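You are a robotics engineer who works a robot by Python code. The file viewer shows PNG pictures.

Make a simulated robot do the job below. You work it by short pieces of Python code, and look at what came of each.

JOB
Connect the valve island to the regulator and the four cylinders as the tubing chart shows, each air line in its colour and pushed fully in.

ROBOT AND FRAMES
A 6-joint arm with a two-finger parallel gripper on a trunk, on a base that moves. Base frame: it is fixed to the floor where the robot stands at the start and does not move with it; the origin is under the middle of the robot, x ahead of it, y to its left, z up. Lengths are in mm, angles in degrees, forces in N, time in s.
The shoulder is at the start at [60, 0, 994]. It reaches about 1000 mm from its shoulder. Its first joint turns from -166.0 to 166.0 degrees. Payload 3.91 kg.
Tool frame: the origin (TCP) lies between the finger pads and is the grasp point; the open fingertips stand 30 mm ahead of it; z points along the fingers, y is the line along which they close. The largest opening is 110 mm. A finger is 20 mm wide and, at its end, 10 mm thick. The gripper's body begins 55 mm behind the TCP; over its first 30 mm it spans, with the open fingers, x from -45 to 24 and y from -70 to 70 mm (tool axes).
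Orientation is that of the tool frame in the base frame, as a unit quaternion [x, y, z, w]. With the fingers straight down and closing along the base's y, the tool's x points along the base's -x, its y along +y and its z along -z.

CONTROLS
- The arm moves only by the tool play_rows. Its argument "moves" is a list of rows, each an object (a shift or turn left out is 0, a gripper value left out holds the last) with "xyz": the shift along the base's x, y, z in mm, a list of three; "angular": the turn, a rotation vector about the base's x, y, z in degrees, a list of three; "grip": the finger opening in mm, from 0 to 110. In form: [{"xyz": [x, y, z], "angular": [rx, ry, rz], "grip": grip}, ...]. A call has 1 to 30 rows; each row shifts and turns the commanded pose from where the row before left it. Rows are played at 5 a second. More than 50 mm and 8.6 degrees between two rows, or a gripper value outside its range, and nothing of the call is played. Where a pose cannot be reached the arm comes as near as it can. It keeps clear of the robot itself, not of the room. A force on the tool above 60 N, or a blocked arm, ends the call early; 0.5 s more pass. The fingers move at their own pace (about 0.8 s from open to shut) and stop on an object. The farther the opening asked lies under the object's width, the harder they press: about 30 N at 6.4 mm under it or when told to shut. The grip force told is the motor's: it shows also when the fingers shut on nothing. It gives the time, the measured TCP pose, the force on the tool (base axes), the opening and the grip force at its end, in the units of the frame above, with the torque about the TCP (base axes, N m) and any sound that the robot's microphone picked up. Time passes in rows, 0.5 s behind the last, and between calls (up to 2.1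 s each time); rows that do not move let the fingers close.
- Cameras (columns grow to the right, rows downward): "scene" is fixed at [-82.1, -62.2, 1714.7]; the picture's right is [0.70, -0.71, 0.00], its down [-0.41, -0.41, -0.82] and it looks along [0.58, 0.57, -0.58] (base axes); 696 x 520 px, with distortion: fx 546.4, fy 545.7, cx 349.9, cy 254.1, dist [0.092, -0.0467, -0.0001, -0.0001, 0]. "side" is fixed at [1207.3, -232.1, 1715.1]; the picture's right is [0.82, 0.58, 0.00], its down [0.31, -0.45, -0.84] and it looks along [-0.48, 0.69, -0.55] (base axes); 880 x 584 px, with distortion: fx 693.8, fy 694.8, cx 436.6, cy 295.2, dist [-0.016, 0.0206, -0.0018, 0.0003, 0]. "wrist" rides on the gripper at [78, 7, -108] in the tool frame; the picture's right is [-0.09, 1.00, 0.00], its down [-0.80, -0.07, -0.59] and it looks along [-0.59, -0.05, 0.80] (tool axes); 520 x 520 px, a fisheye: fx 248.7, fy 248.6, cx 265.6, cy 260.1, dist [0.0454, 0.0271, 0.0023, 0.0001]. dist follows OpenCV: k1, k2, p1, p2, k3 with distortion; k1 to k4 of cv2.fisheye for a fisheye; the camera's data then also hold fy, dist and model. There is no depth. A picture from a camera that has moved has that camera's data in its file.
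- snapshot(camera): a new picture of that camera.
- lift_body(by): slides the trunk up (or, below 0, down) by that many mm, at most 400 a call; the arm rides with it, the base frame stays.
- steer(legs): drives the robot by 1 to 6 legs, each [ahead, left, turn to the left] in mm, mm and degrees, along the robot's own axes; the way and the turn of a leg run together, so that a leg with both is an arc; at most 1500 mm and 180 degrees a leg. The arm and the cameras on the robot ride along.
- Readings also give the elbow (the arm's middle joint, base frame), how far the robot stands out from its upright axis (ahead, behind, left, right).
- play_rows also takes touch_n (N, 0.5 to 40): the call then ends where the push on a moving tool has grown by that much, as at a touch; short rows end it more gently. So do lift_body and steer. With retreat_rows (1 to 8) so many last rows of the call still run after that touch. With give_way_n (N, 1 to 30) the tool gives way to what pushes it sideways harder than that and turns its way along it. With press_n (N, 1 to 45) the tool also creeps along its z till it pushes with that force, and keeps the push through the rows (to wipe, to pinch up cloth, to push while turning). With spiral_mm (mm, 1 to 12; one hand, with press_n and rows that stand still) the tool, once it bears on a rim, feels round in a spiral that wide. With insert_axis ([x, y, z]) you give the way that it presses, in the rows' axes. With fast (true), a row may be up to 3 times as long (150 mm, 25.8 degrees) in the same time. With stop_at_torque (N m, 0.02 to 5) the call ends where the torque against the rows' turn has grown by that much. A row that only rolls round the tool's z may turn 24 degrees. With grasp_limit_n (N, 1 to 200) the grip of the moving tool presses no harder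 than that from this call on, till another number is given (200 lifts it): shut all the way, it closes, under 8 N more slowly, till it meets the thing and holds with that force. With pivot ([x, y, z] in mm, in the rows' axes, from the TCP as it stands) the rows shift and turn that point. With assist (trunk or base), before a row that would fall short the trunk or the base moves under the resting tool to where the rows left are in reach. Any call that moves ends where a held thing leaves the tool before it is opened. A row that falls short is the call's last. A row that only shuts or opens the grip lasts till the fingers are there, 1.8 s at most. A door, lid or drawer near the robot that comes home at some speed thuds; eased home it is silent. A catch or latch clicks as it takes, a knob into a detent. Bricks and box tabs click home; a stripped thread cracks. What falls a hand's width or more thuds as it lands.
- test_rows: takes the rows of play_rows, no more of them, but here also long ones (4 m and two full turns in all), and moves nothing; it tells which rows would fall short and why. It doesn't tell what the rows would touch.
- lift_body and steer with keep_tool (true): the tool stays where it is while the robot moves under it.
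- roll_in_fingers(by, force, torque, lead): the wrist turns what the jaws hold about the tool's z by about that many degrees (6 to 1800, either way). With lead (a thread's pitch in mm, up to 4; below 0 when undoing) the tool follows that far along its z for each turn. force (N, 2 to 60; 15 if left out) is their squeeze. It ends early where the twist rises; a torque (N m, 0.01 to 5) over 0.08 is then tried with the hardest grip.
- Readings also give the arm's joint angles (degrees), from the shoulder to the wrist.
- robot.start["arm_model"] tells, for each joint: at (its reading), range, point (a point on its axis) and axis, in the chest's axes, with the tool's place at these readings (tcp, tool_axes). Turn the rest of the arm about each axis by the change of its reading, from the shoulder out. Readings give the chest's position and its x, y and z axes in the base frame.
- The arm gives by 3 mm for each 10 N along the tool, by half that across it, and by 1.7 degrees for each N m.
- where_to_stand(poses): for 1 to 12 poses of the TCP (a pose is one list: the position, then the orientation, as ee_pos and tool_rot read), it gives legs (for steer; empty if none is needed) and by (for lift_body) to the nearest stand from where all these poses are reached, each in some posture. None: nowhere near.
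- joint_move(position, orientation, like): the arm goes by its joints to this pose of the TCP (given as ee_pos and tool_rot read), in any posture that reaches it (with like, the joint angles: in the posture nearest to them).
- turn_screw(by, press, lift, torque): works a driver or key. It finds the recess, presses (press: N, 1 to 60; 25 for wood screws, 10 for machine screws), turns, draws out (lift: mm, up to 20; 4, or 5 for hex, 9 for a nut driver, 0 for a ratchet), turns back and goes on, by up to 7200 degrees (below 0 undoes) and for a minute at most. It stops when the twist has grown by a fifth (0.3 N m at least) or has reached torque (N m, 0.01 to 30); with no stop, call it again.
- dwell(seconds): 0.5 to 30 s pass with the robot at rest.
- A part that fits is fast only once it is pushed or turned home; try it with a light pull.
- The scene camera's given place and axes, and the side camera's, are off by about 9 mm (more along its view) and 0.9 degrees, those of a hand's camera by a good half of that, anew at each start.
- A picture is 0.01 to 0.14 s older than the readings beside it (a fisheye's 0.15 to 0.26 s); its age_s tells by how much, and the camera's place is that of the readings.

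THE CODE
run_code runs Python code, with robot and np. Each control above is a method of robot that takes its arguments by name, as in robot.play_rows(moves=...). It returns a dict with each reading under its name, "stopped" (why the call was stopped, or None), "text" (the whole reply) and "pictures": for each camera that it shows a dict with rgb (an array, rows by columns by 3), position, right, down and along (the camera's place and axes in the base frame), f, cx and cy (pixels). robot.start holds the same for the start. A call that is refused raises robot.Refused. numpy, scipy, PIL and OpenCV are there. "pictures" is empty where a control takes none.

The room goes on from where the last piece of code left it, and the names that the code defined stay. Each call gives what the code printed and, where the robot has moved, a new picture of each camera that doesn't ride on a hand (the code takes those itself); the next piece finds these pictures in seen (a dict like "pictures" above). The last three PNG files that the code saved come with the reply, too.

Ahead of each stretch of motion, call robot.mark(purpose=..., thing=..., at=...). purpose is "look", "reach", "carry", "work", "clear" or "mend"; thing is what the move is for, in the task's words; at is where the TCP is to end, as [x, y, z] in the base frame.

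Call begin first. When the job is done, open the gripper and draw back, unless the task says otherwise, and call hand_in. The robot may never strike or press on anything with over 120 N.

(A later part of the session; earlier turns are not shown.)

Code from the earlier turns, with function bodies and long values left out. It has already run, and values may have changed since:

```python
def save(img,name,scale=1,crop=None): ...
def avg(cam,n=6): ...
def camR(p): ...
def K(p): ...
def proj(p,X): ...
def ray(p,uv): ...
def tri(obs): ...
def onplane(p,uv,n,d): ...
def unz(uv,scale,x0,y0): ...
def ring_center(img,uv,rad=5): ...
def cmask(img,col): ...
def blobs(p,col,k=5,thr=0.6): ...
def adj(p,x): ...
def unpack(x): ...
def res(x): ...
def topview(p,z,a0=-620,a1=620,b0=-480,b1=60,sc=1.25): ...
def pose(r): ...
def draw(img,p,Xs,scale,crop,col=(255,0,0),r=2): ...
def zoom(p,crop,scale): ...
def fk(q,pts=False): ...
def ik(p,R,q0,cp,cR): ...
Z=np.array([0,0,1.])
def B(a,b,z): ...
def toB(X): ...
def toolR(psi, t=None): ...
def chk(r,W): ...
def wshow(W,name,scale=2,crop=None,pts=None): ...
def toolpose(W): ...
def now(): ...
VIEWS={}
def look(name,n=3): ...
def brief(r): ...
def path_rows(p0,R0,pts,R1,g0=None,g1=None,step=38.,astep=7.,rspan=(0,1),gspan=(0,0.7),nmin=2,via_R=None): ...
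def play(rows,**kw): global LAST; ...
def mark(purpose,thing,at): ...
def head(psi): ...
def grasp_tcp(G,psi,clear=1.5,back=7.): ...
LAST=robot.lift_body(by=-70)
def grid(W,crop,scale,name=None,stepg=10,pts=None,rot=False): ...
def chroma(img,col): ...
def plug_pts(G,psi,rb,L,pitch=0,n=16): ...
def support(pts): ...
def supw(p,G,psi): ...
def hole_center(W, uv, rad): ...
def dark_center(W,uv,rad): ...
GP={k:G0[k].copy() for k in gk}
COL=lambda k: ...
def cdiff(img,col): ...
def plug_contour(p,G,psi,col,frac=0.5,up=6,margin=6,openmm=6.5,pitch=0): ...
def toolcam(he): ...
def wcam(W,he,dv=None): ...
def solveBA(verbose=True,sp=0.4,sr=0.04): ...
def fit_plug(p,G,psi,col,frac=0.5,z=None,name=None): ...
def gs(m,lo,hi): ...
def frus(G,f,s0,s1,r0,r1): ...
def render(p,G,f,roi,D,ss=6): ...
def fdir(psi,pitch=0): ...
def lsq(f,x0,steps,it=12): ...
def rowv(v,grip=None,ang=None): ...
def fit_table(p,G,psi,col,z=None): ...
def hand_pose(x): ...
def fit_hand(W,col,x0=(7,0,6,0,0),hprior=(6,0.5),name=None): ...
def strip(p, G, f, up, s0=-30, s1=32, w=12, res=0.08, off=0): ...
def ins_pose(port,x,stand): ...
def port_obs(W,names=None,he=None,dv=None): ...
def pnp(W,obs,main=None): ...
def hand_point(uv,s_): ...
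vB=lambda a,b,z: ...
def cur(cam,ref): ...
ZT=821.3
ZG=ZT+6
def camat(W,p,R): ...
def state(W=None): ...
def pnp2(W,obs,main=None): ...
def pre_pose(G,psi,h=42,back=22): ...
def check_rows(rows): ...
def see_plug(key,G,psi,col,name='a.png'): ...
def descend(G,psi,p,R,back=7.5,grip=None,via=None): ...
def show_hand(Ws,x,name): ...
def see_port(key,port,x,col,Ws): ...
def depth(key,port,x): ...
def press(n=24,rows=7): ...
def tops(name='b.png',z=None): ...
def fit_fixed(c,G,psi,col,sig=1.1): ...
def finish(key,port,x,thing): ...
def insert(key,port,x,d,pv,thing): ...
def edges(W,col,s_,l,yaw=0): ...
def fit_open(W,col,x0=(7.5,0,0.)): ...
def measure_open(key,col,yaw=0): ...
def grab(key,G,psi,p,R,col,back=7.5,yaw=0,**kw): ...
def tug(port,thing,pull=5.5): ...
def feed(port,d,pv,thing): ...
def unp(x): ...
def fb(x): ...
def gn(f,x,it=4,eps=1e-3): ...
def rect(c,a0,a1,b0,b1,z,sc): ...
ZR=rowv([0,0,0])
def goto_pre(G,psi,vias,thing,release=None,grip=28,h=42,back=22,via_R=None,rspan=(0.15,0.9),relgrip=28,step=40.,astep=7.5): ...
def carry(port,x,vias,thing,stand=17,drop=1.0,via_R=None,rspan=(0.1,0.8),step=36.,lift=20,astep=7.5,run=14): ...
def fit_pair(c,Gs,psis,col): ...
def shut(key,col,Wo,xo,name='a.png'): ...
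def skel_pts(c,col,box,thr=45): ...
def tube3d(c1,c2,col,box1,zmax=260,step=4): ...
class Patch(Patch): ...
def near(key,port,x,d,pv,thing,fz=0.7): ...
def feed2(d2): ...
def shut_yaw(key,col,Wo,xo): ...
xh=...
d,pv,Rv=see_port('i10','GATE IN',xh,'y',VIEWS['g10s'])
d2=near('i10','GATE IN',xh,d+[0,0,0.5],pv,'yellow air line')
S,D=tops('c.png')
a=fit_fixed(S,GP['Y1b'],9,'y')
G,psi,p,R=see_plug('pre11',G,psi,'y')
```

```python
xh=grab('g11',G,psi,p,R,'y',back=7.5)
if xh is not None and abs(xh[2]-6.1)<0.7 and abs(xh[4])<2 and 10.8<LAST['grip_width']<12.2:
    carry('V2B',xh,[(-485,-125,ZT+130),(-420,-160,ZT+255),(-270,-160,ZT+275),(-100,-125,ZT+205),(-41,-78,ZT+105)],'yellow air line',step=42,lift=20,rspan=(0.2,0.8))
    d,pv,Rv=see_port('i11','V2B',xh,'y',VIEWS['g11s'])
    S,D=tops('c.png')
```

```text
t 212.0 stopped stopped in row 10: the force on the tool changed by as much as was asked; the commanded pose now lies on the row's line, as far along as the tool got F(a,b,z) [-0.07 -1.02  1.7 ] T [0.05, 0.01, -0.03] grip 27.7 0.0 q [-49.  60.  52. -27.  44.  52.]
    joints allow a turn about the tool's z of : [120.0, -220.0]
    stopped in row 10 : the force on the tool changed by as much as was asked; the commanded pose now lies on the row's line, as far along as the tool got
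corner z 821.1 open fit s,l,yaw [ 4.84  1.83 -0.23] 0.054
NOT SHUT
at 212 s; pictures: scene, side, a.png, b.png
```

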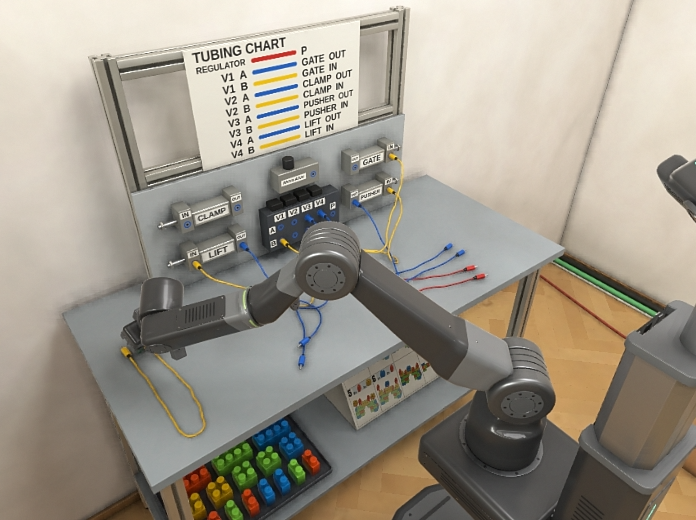

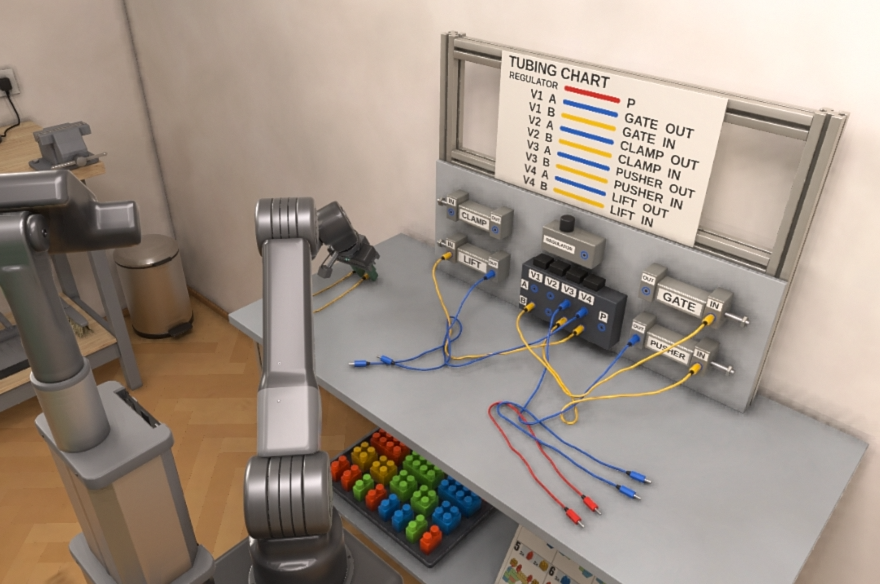

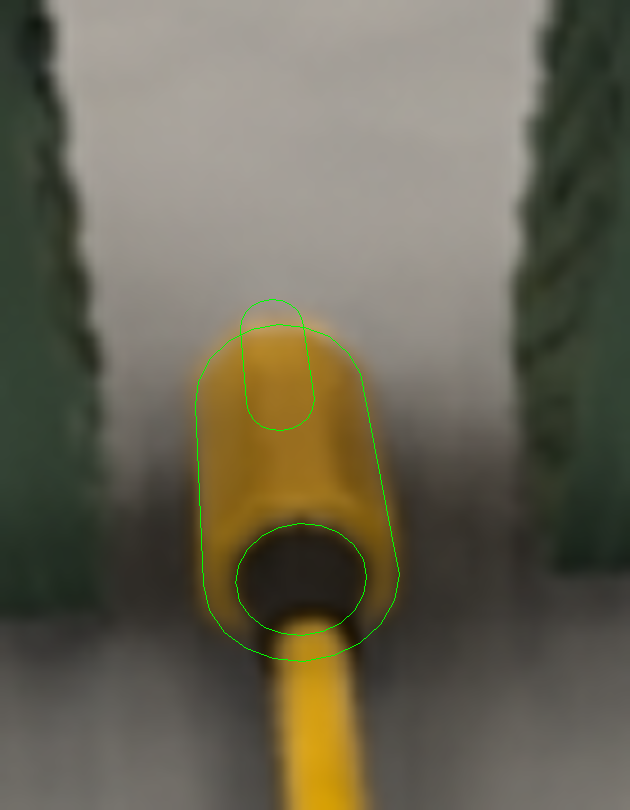

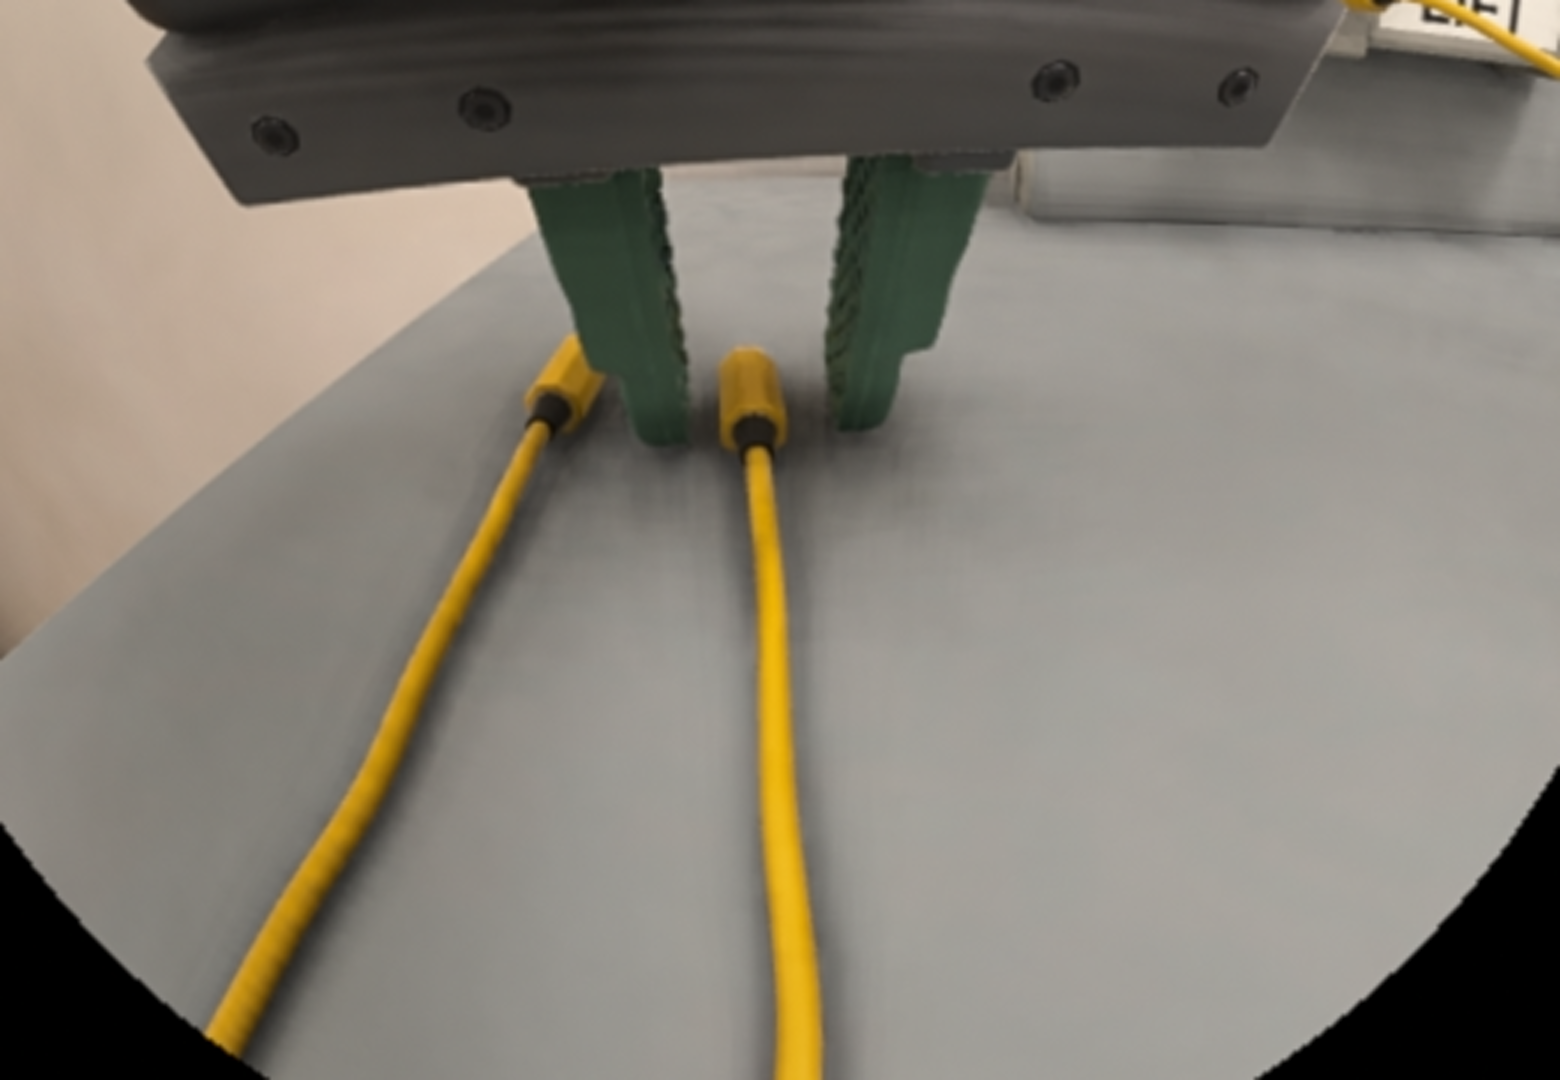

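```python
p,R=state(); f=head(psi); l=np.cross(Z,f)
mark('reach','yellow air line (for V2 B)',p-3*f)
play([rowv(-2*f+0.8*l+0.3*Z),rowv(-1.2*f+0.5*l-0.3*Z),ZR])
Wo,xo=measure_open('g11','y')
if 5.8<xo[0]<10.8: xh=shut('g11','y',Wo,xo)
```

```text
t 212.6 stopped None F(a,b,z) [-0.22  0.17  0.7 ] T [-0.08, 0.04, 0.04] grip 27.8 0.2 q [-49.  60.  53. -27.  44.  53.]
    joints allow a turn about the tool's z of : [120.0, -220.0]
corner z 821.4 open fit s,l,yaw [ 8.08  1.29 -0.2 ] 0.052
t 213.4 stopped None F(a,b,z) [-0.04  1.1   0.1 ] T [-0.02, -0.03, -0.03] grip 11.3 30.2 q [-49.  60.  53. -27.  44.  53.]
    mean force : [0.74, -0.12, 0.94]
    joints allow a turn about the tool's z of : [120.0, -220.0]
edges [11.95 10.46] [12.27 11.02] in hand [ 8.08 -0.2   6.56  0.2  -0.46]
at 213 s; pictures: scene, side, a.png
```

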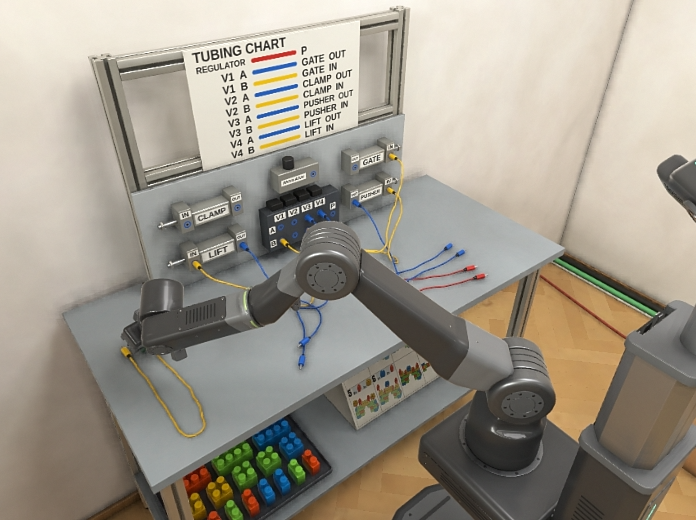

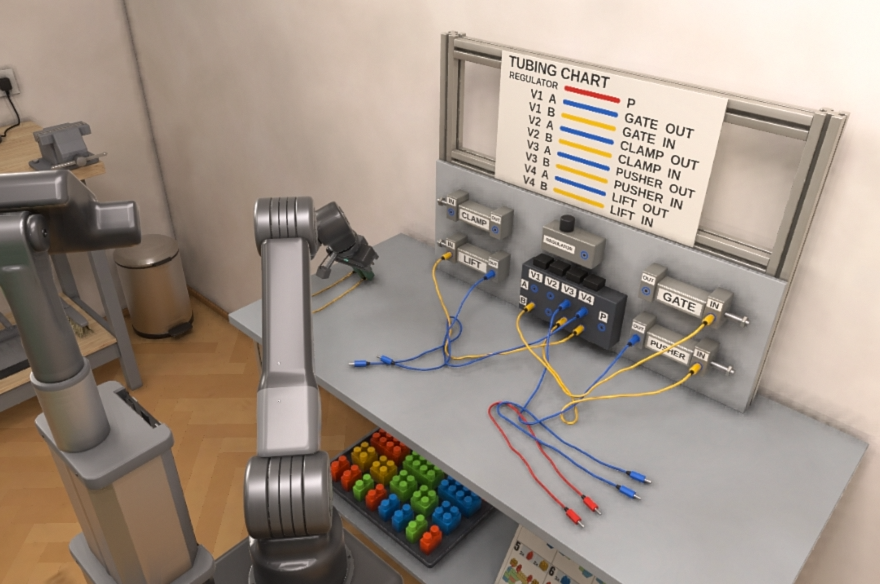

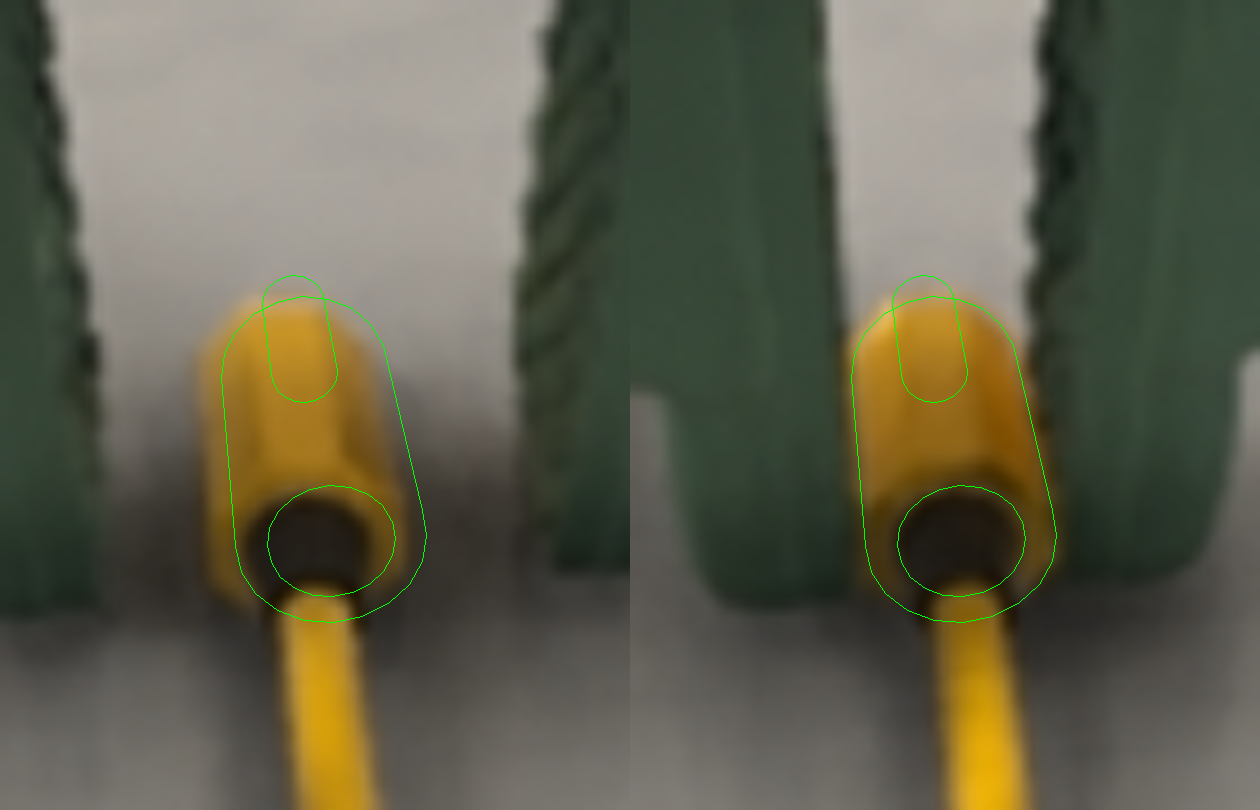

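```python
xh=np.array([8.1,-0.2,6.3,0.2,0.2])
carry('V2B',xh,[(-485,-125,ZT+130),(-420,-160,ZT+255),(-270,-160,ZT+275),(-100,-125,ZT+205),(-41,-78,ZT+105)],'yellow air line',step=42,lift=20,rspan=(0.2,0.8))
d,pv,Rv=see_port('i11','V2B',xh,'y',VIEWS['g11s'])
S,D=tops('c.png')
```

```text
t 219.4 stopped None F(a,b,z) [1.29 0.17 0.5 ] T [-0.01, 0.0, -0.04] grip 11.3 30.0 q [-10.  41.  77. -10.  31.  18.]
    mean force : [-0.3, -0.07, -0.18]
    joints allow a turn about the tool's z of : [150.0, -190.0]
pnp [-0.22  0.17  0.87  0.01  0.   -0.  ] {'P': [-0.1, -0.0], 'V2B': [0.0, 0.0]} 
tip to hole [-0.83 15.69  0.49] axis yaw,pitch [ 0.21 -0.09] edges then/now [12.27 11.01] [12.46 10.64]
at 219 s; pictures: scene, side, a.png, b.png, c.png
```

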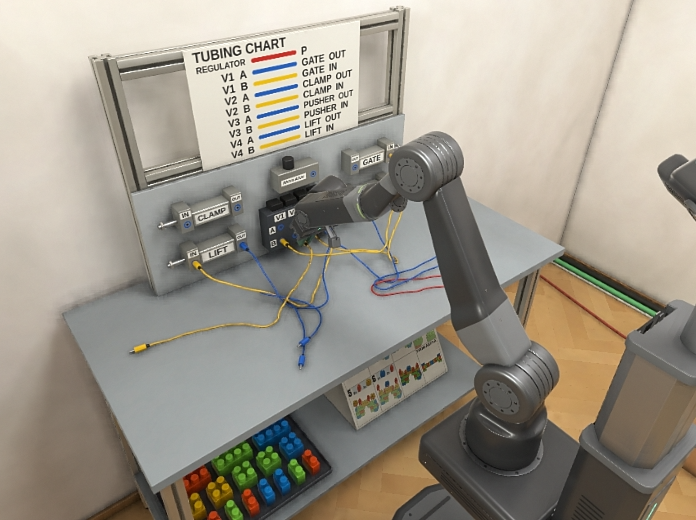

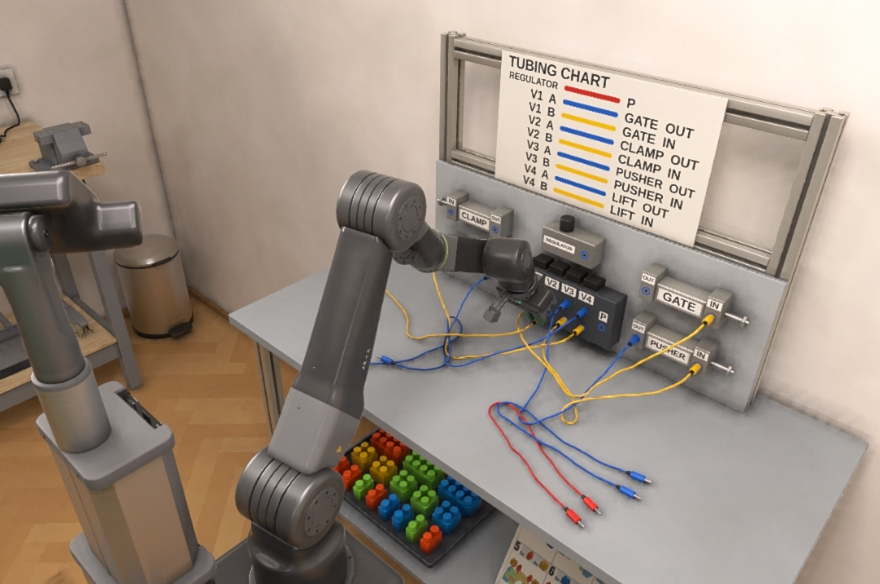

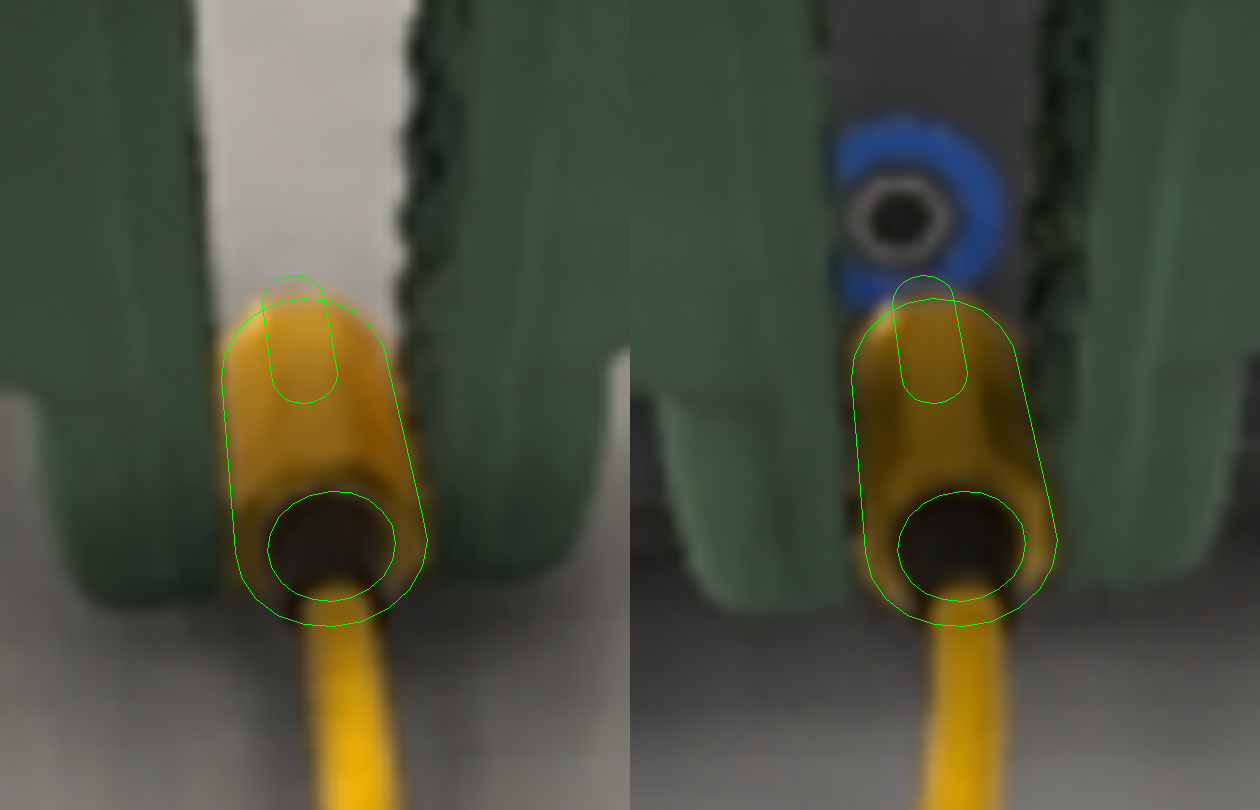

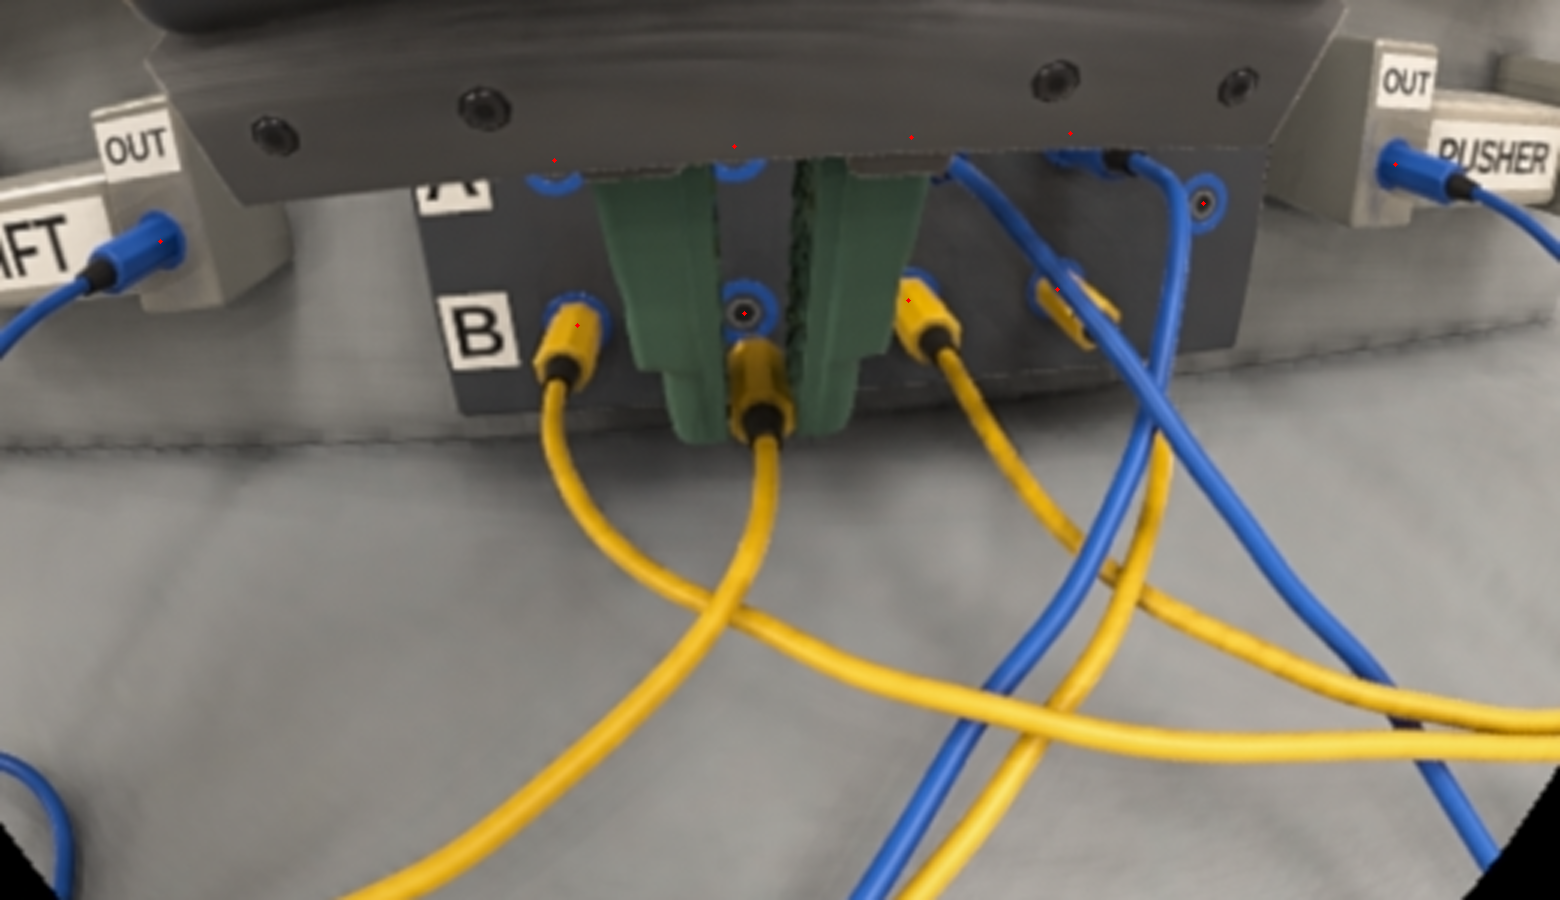

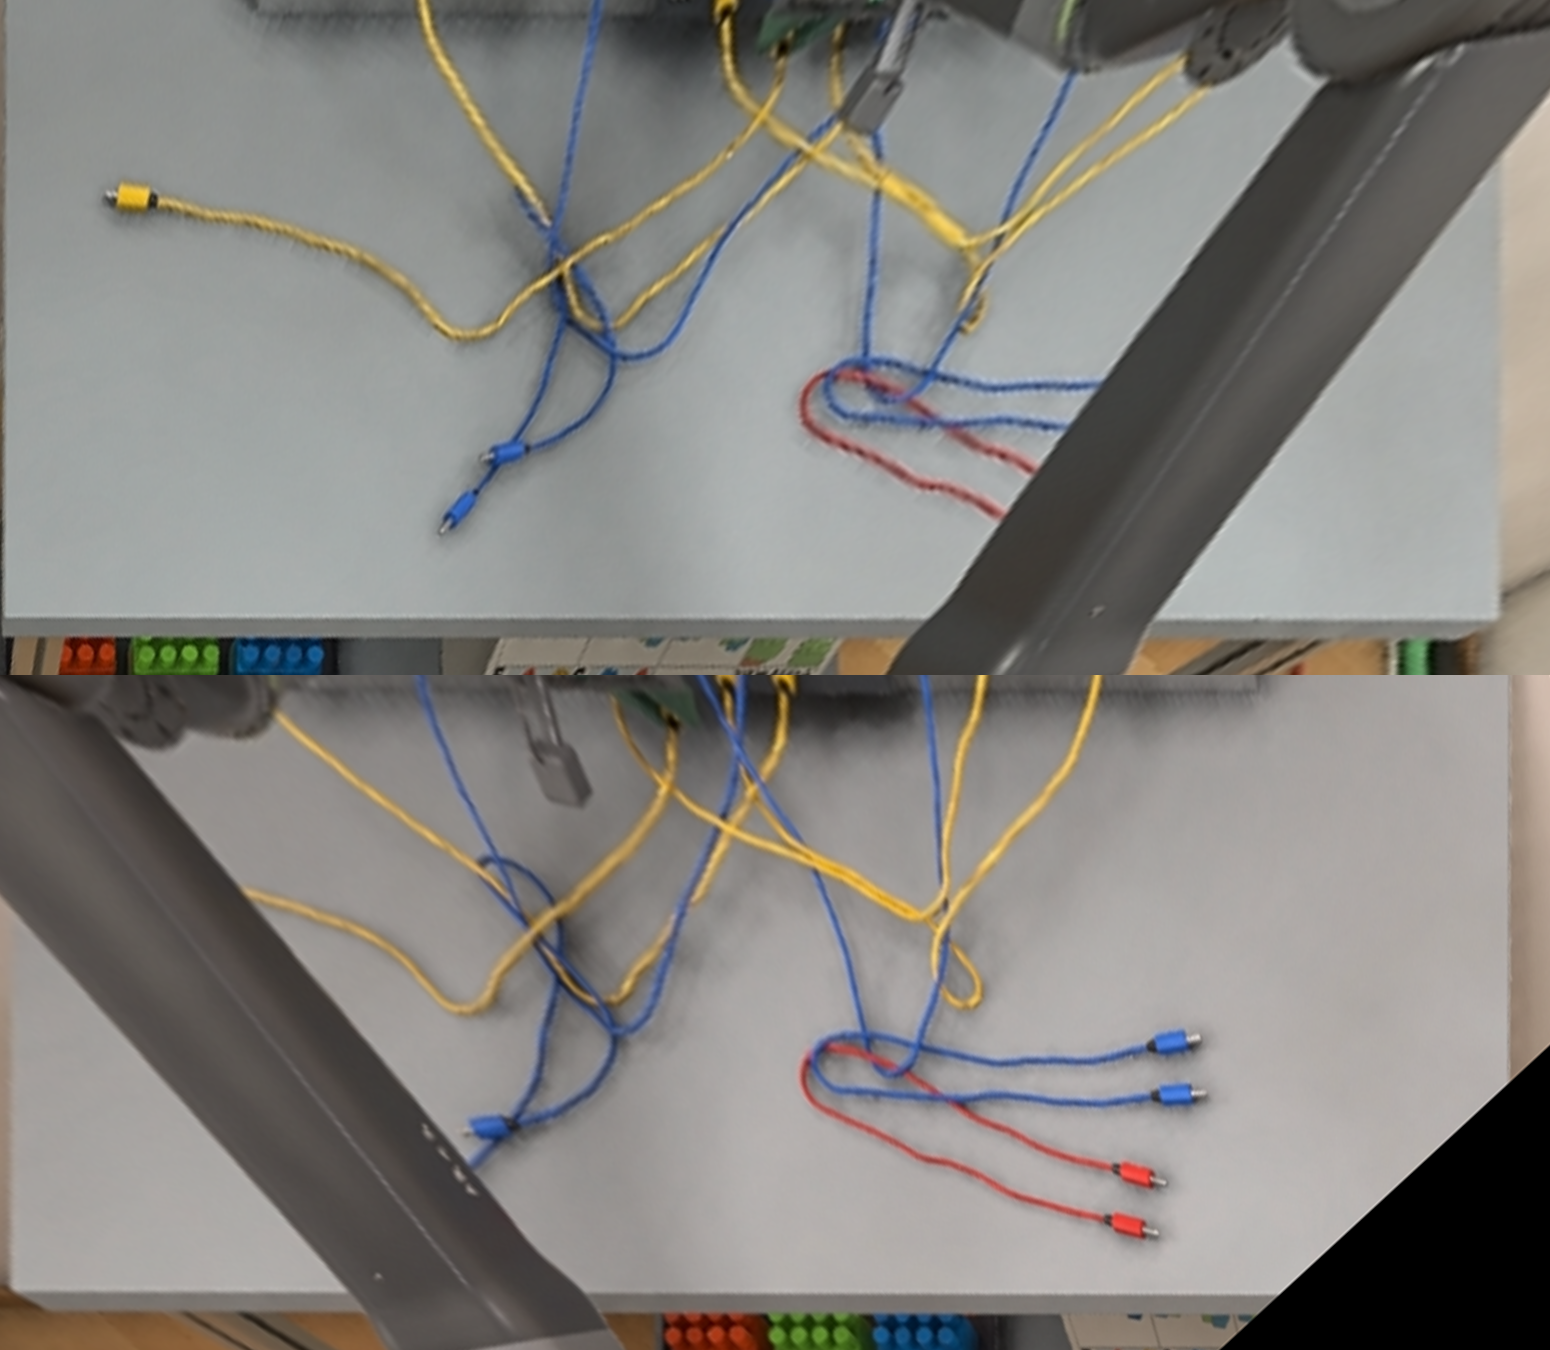

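```python
ok=insert('i11','V2B',xh,d+[0.1,0,0.0],pv,'yellow air line'); print(ok)
S,D=tops('b.png')
a=fit_fixed(S,B(-513,-99,ZG),85,'y'); print(toB(a[0]),a[1:])
```

```text
t 221.9 stopped stopped in row 10: the force on the tool changed by as much as was asked; the commanded pose now lies on the row's line, as far along as the tool got F(a,b,z) [ 1.4  1.6 -0.6] T [0.04, -0.03, -0.03] grip 11.3 30.0 q [-10.  43.  72. -10.  33.  17.]
    joints allow a turn about the tool's z of : [150.0, -190.0]
    stopped in row 10 : the force on the tool changed by as much as was asked; the commanded pose now lies on the row's line, as far along as the tool got
   tip vs hole [-0.18  6.03  0.51] ['GATE OUT', 'V1A', 'V2A']
t 223.6 stopped None F(a,b,z) [  3.05 -23.3    2.7 ] T [-0.43, 0.0, -0.07] grip 11.3 30.0 q [-10.  45.  69.  -9.  36.  16.]
    mean force : [0.04, -14.97, 2.36]
    joints allow a turn about the tool's z of : [150.0, -190.0]
    heard : snap
   tip vs hole [ 0.01 10.77  0.01] ['GATE OUT', 'V1A', 'V2A']
t 224.7 stopped None F(a,b,z) [2.96 4.32 1.5 ] T [0.09, -0.06, -0.1] grip 11.3 30.1 q [-10.  44.  72. -10.  33.  17.]
    mean force : [2.87, 3.09, 1.53]
    joints allow a turn about the tool's z of : [150.0, -190.0]
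   tip vs hole [ 0.05 10.93  0.15] ['GATE OUT', 'V1A', 'V2A']
True
[-503.25 -104.16  827.3 ] (81.11271330045959, 0.019013229967110367)
at 225 s; pictures: scene, side, a.png, b.png
```

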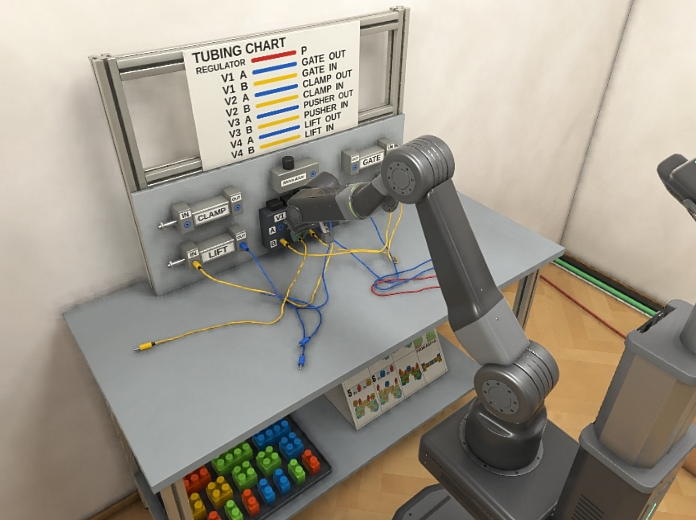

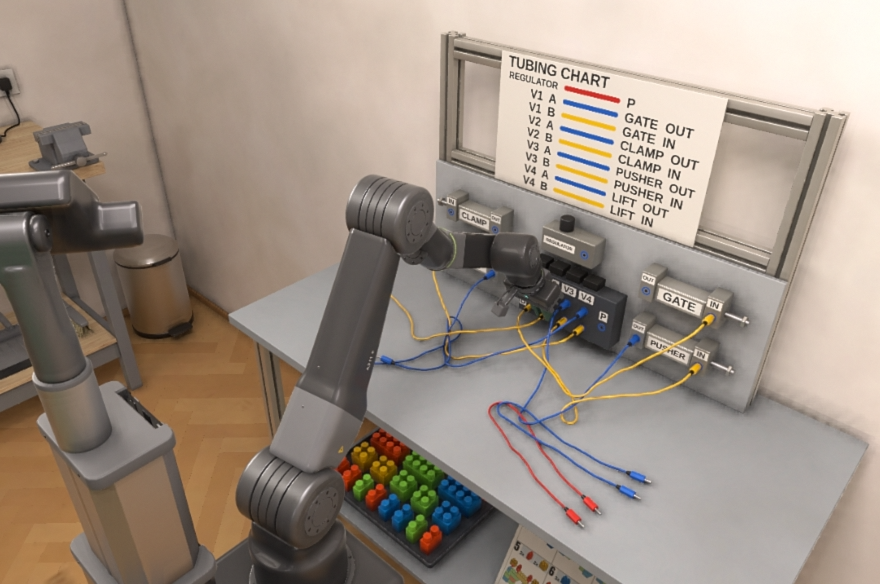

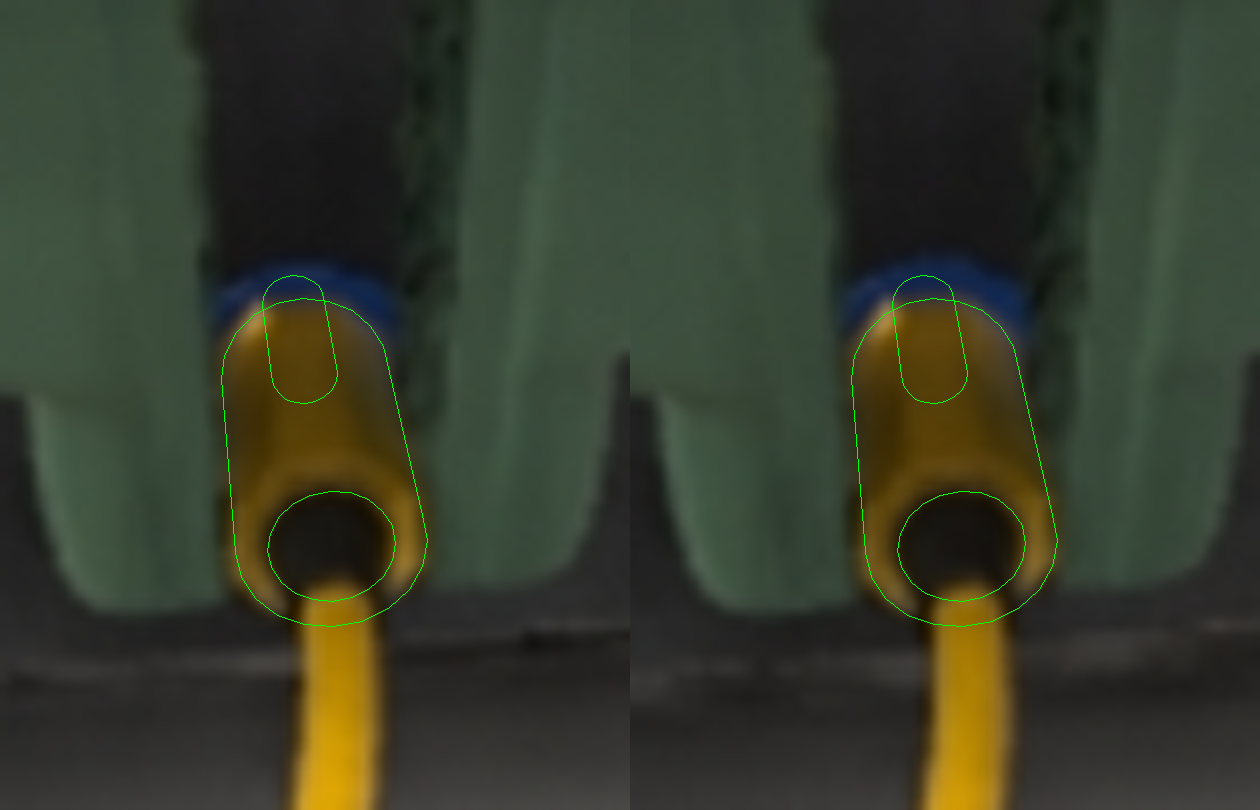

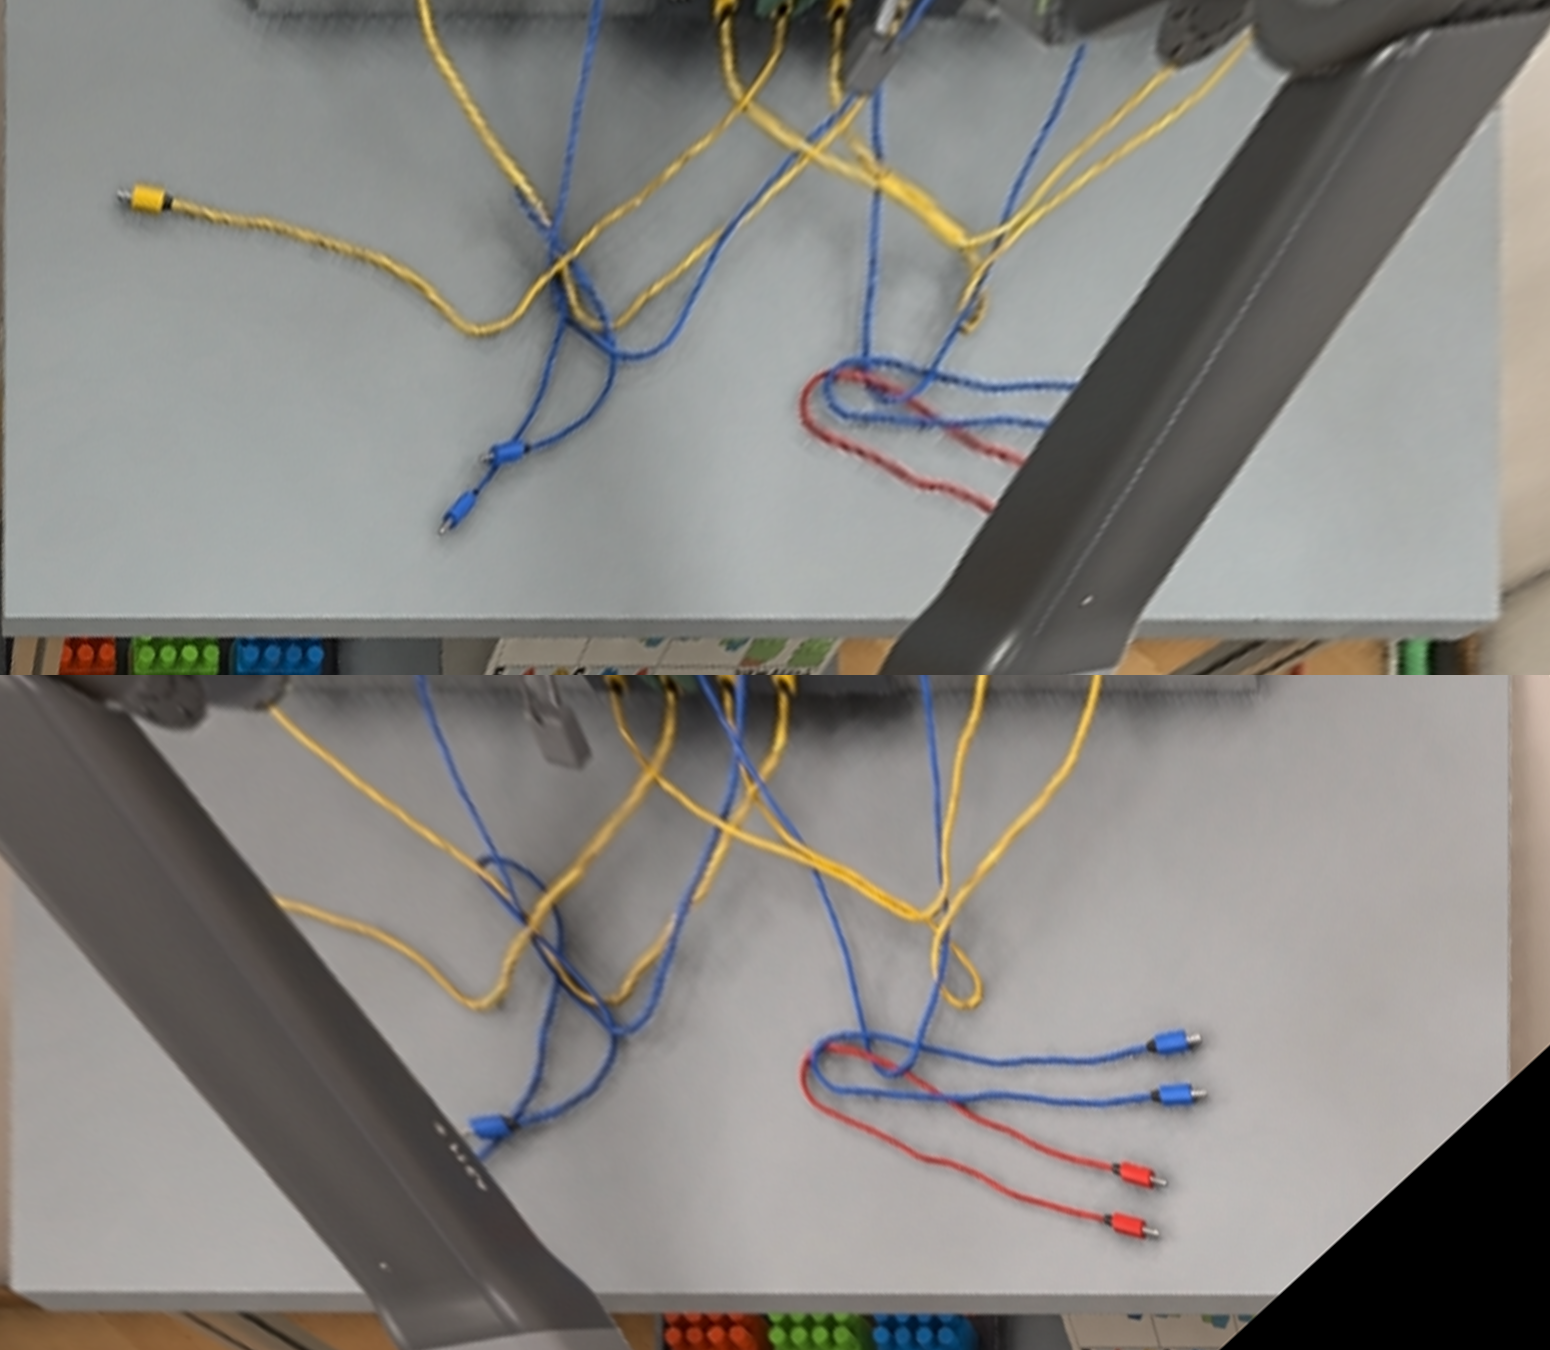

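```python
G,psi=a[0],a[1]
goto_pre(G,psi,[(-62,-72,ZT+122),(-200,-112,ZT+145),(-395,-115,ZT+115)],'yellow air line (free end, for CLAMP IN)',release='yellow air line in V2 B',grip=26,relgrip=26,h=42,back=22,step=44,rspan=(0.15,0.92))
G,psi,p,R=see_plug('pre12',G,psi,'y')
```

```text
t 226.2 stopped None F(a,b,z) [0.07 0.21 0.3 ] T [0.0, 0.0, 0.04] grip 26.6 0.0 q [-10.  44.  72. -10.  33.  17.]
    mean force : [0.6, 1.49, -0.28]
    joints allow a turn about the tool's z of : [150.0, -190.0]
t 230.5 stopped None F(a,b,z) [0.26 0.34 0.1 ] T [0.0, -0.01, -0.01] grip 26.6 0.1 q [-36.  57.  41.  25.  60. -53.]
    joints allow a turn about the tool's z of : [220.0, -120.0]
ports [] [0. 0. 0. 0. 0. 0.] plug [-502.42 -104.15  827.3 ] 80.5 err 0.052 moved [0.83 0.01 0.  ]
at 231 s; pictures: scene, side, a.png
```

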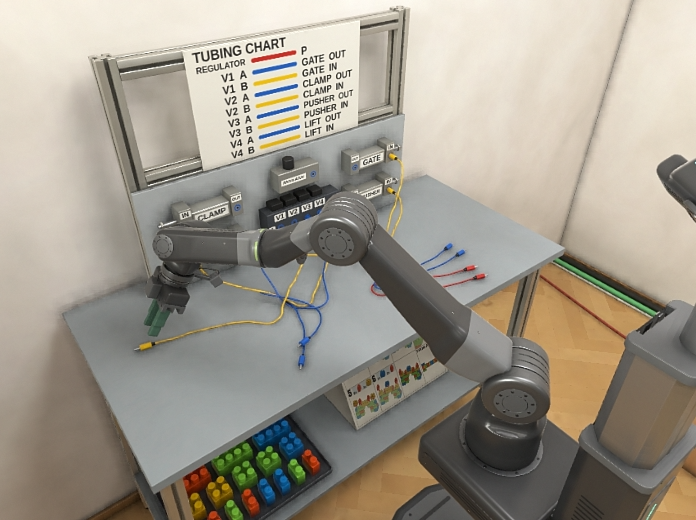

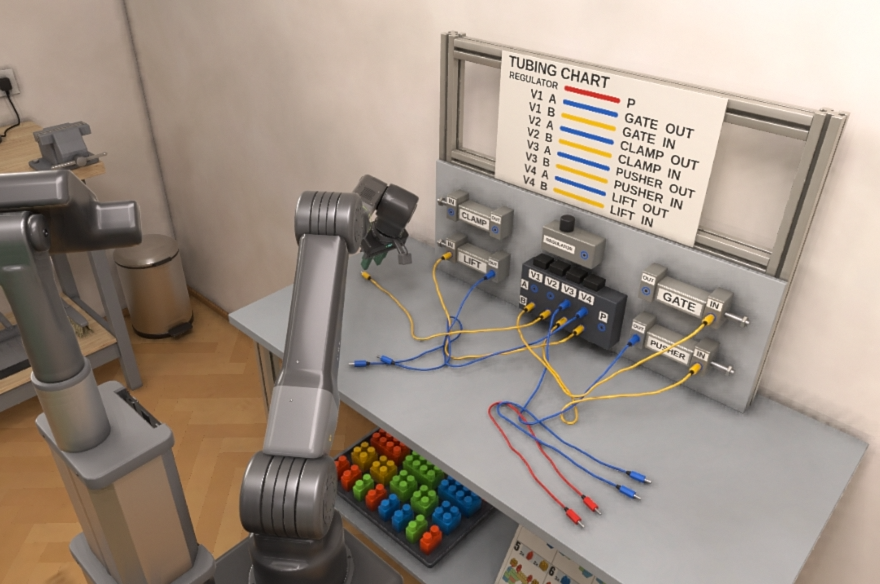

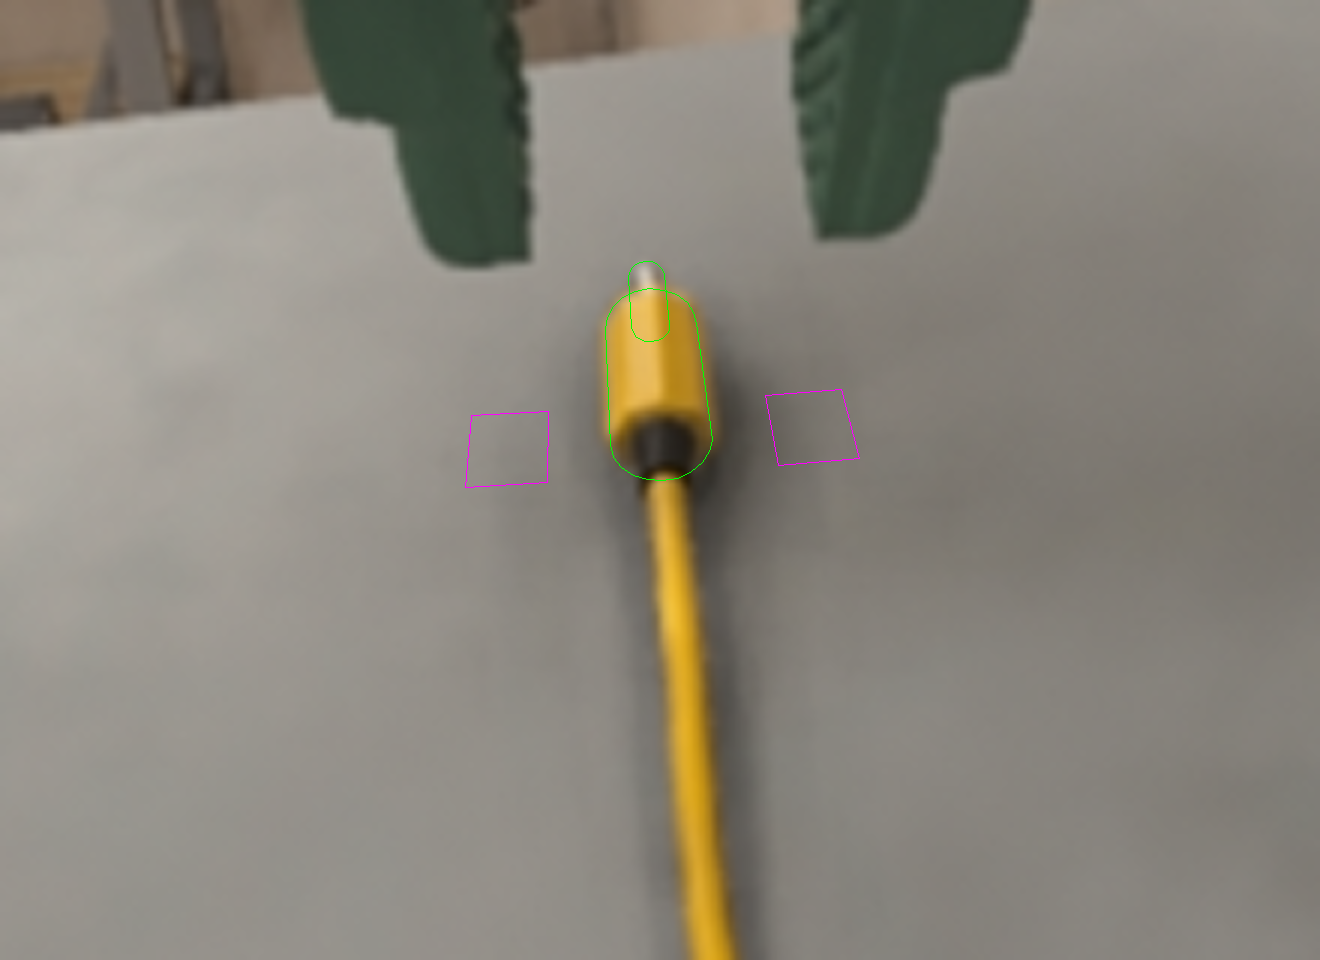

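```python
xh=grab('g12',G,psi,p,R,'y',back=8.0)
```

```text
t 234.1 stopped stopped in row 11: the force on the tool changed by as much as was asked; the commanded pose now lies on the row's line, as far along as the tool got F(a,b,z) [ 0.1  -0.79  0.5 ] T [0.02, 0.0, 0.03] grip 26.6 0.1 q [-37.  61.  41.  26.  57. -54.]
    joints allow a turn about the tool's z of : [220.0, -120.0]
    stopped in row 11 : the force on the tool changed by as much as was asked; the commanded pose now lies on the row's line, as far along as the tool got
corner z 820.8 open fit s,l,yaw [ 9.29 -1.98 -1.21] 0.053
t 235.0 stopped None F(a,b,z) [0.12 0.62 1.3 ] T [0.05, 0.03, -0.02] grip 11.7 29.6 q [-37.  61.  41.  26.  56. -53.]
    mean force : [0.24, 0.12, 1.23]
    joints allow a turn about the tool's z of : [220.0, -120.0]
edges [12.01 10.29] [11.71  9.98] in hand [ 9.29 -0.2   5.78  0.2   0.43]
at 235 s; pictures: scene, side, a.png
```

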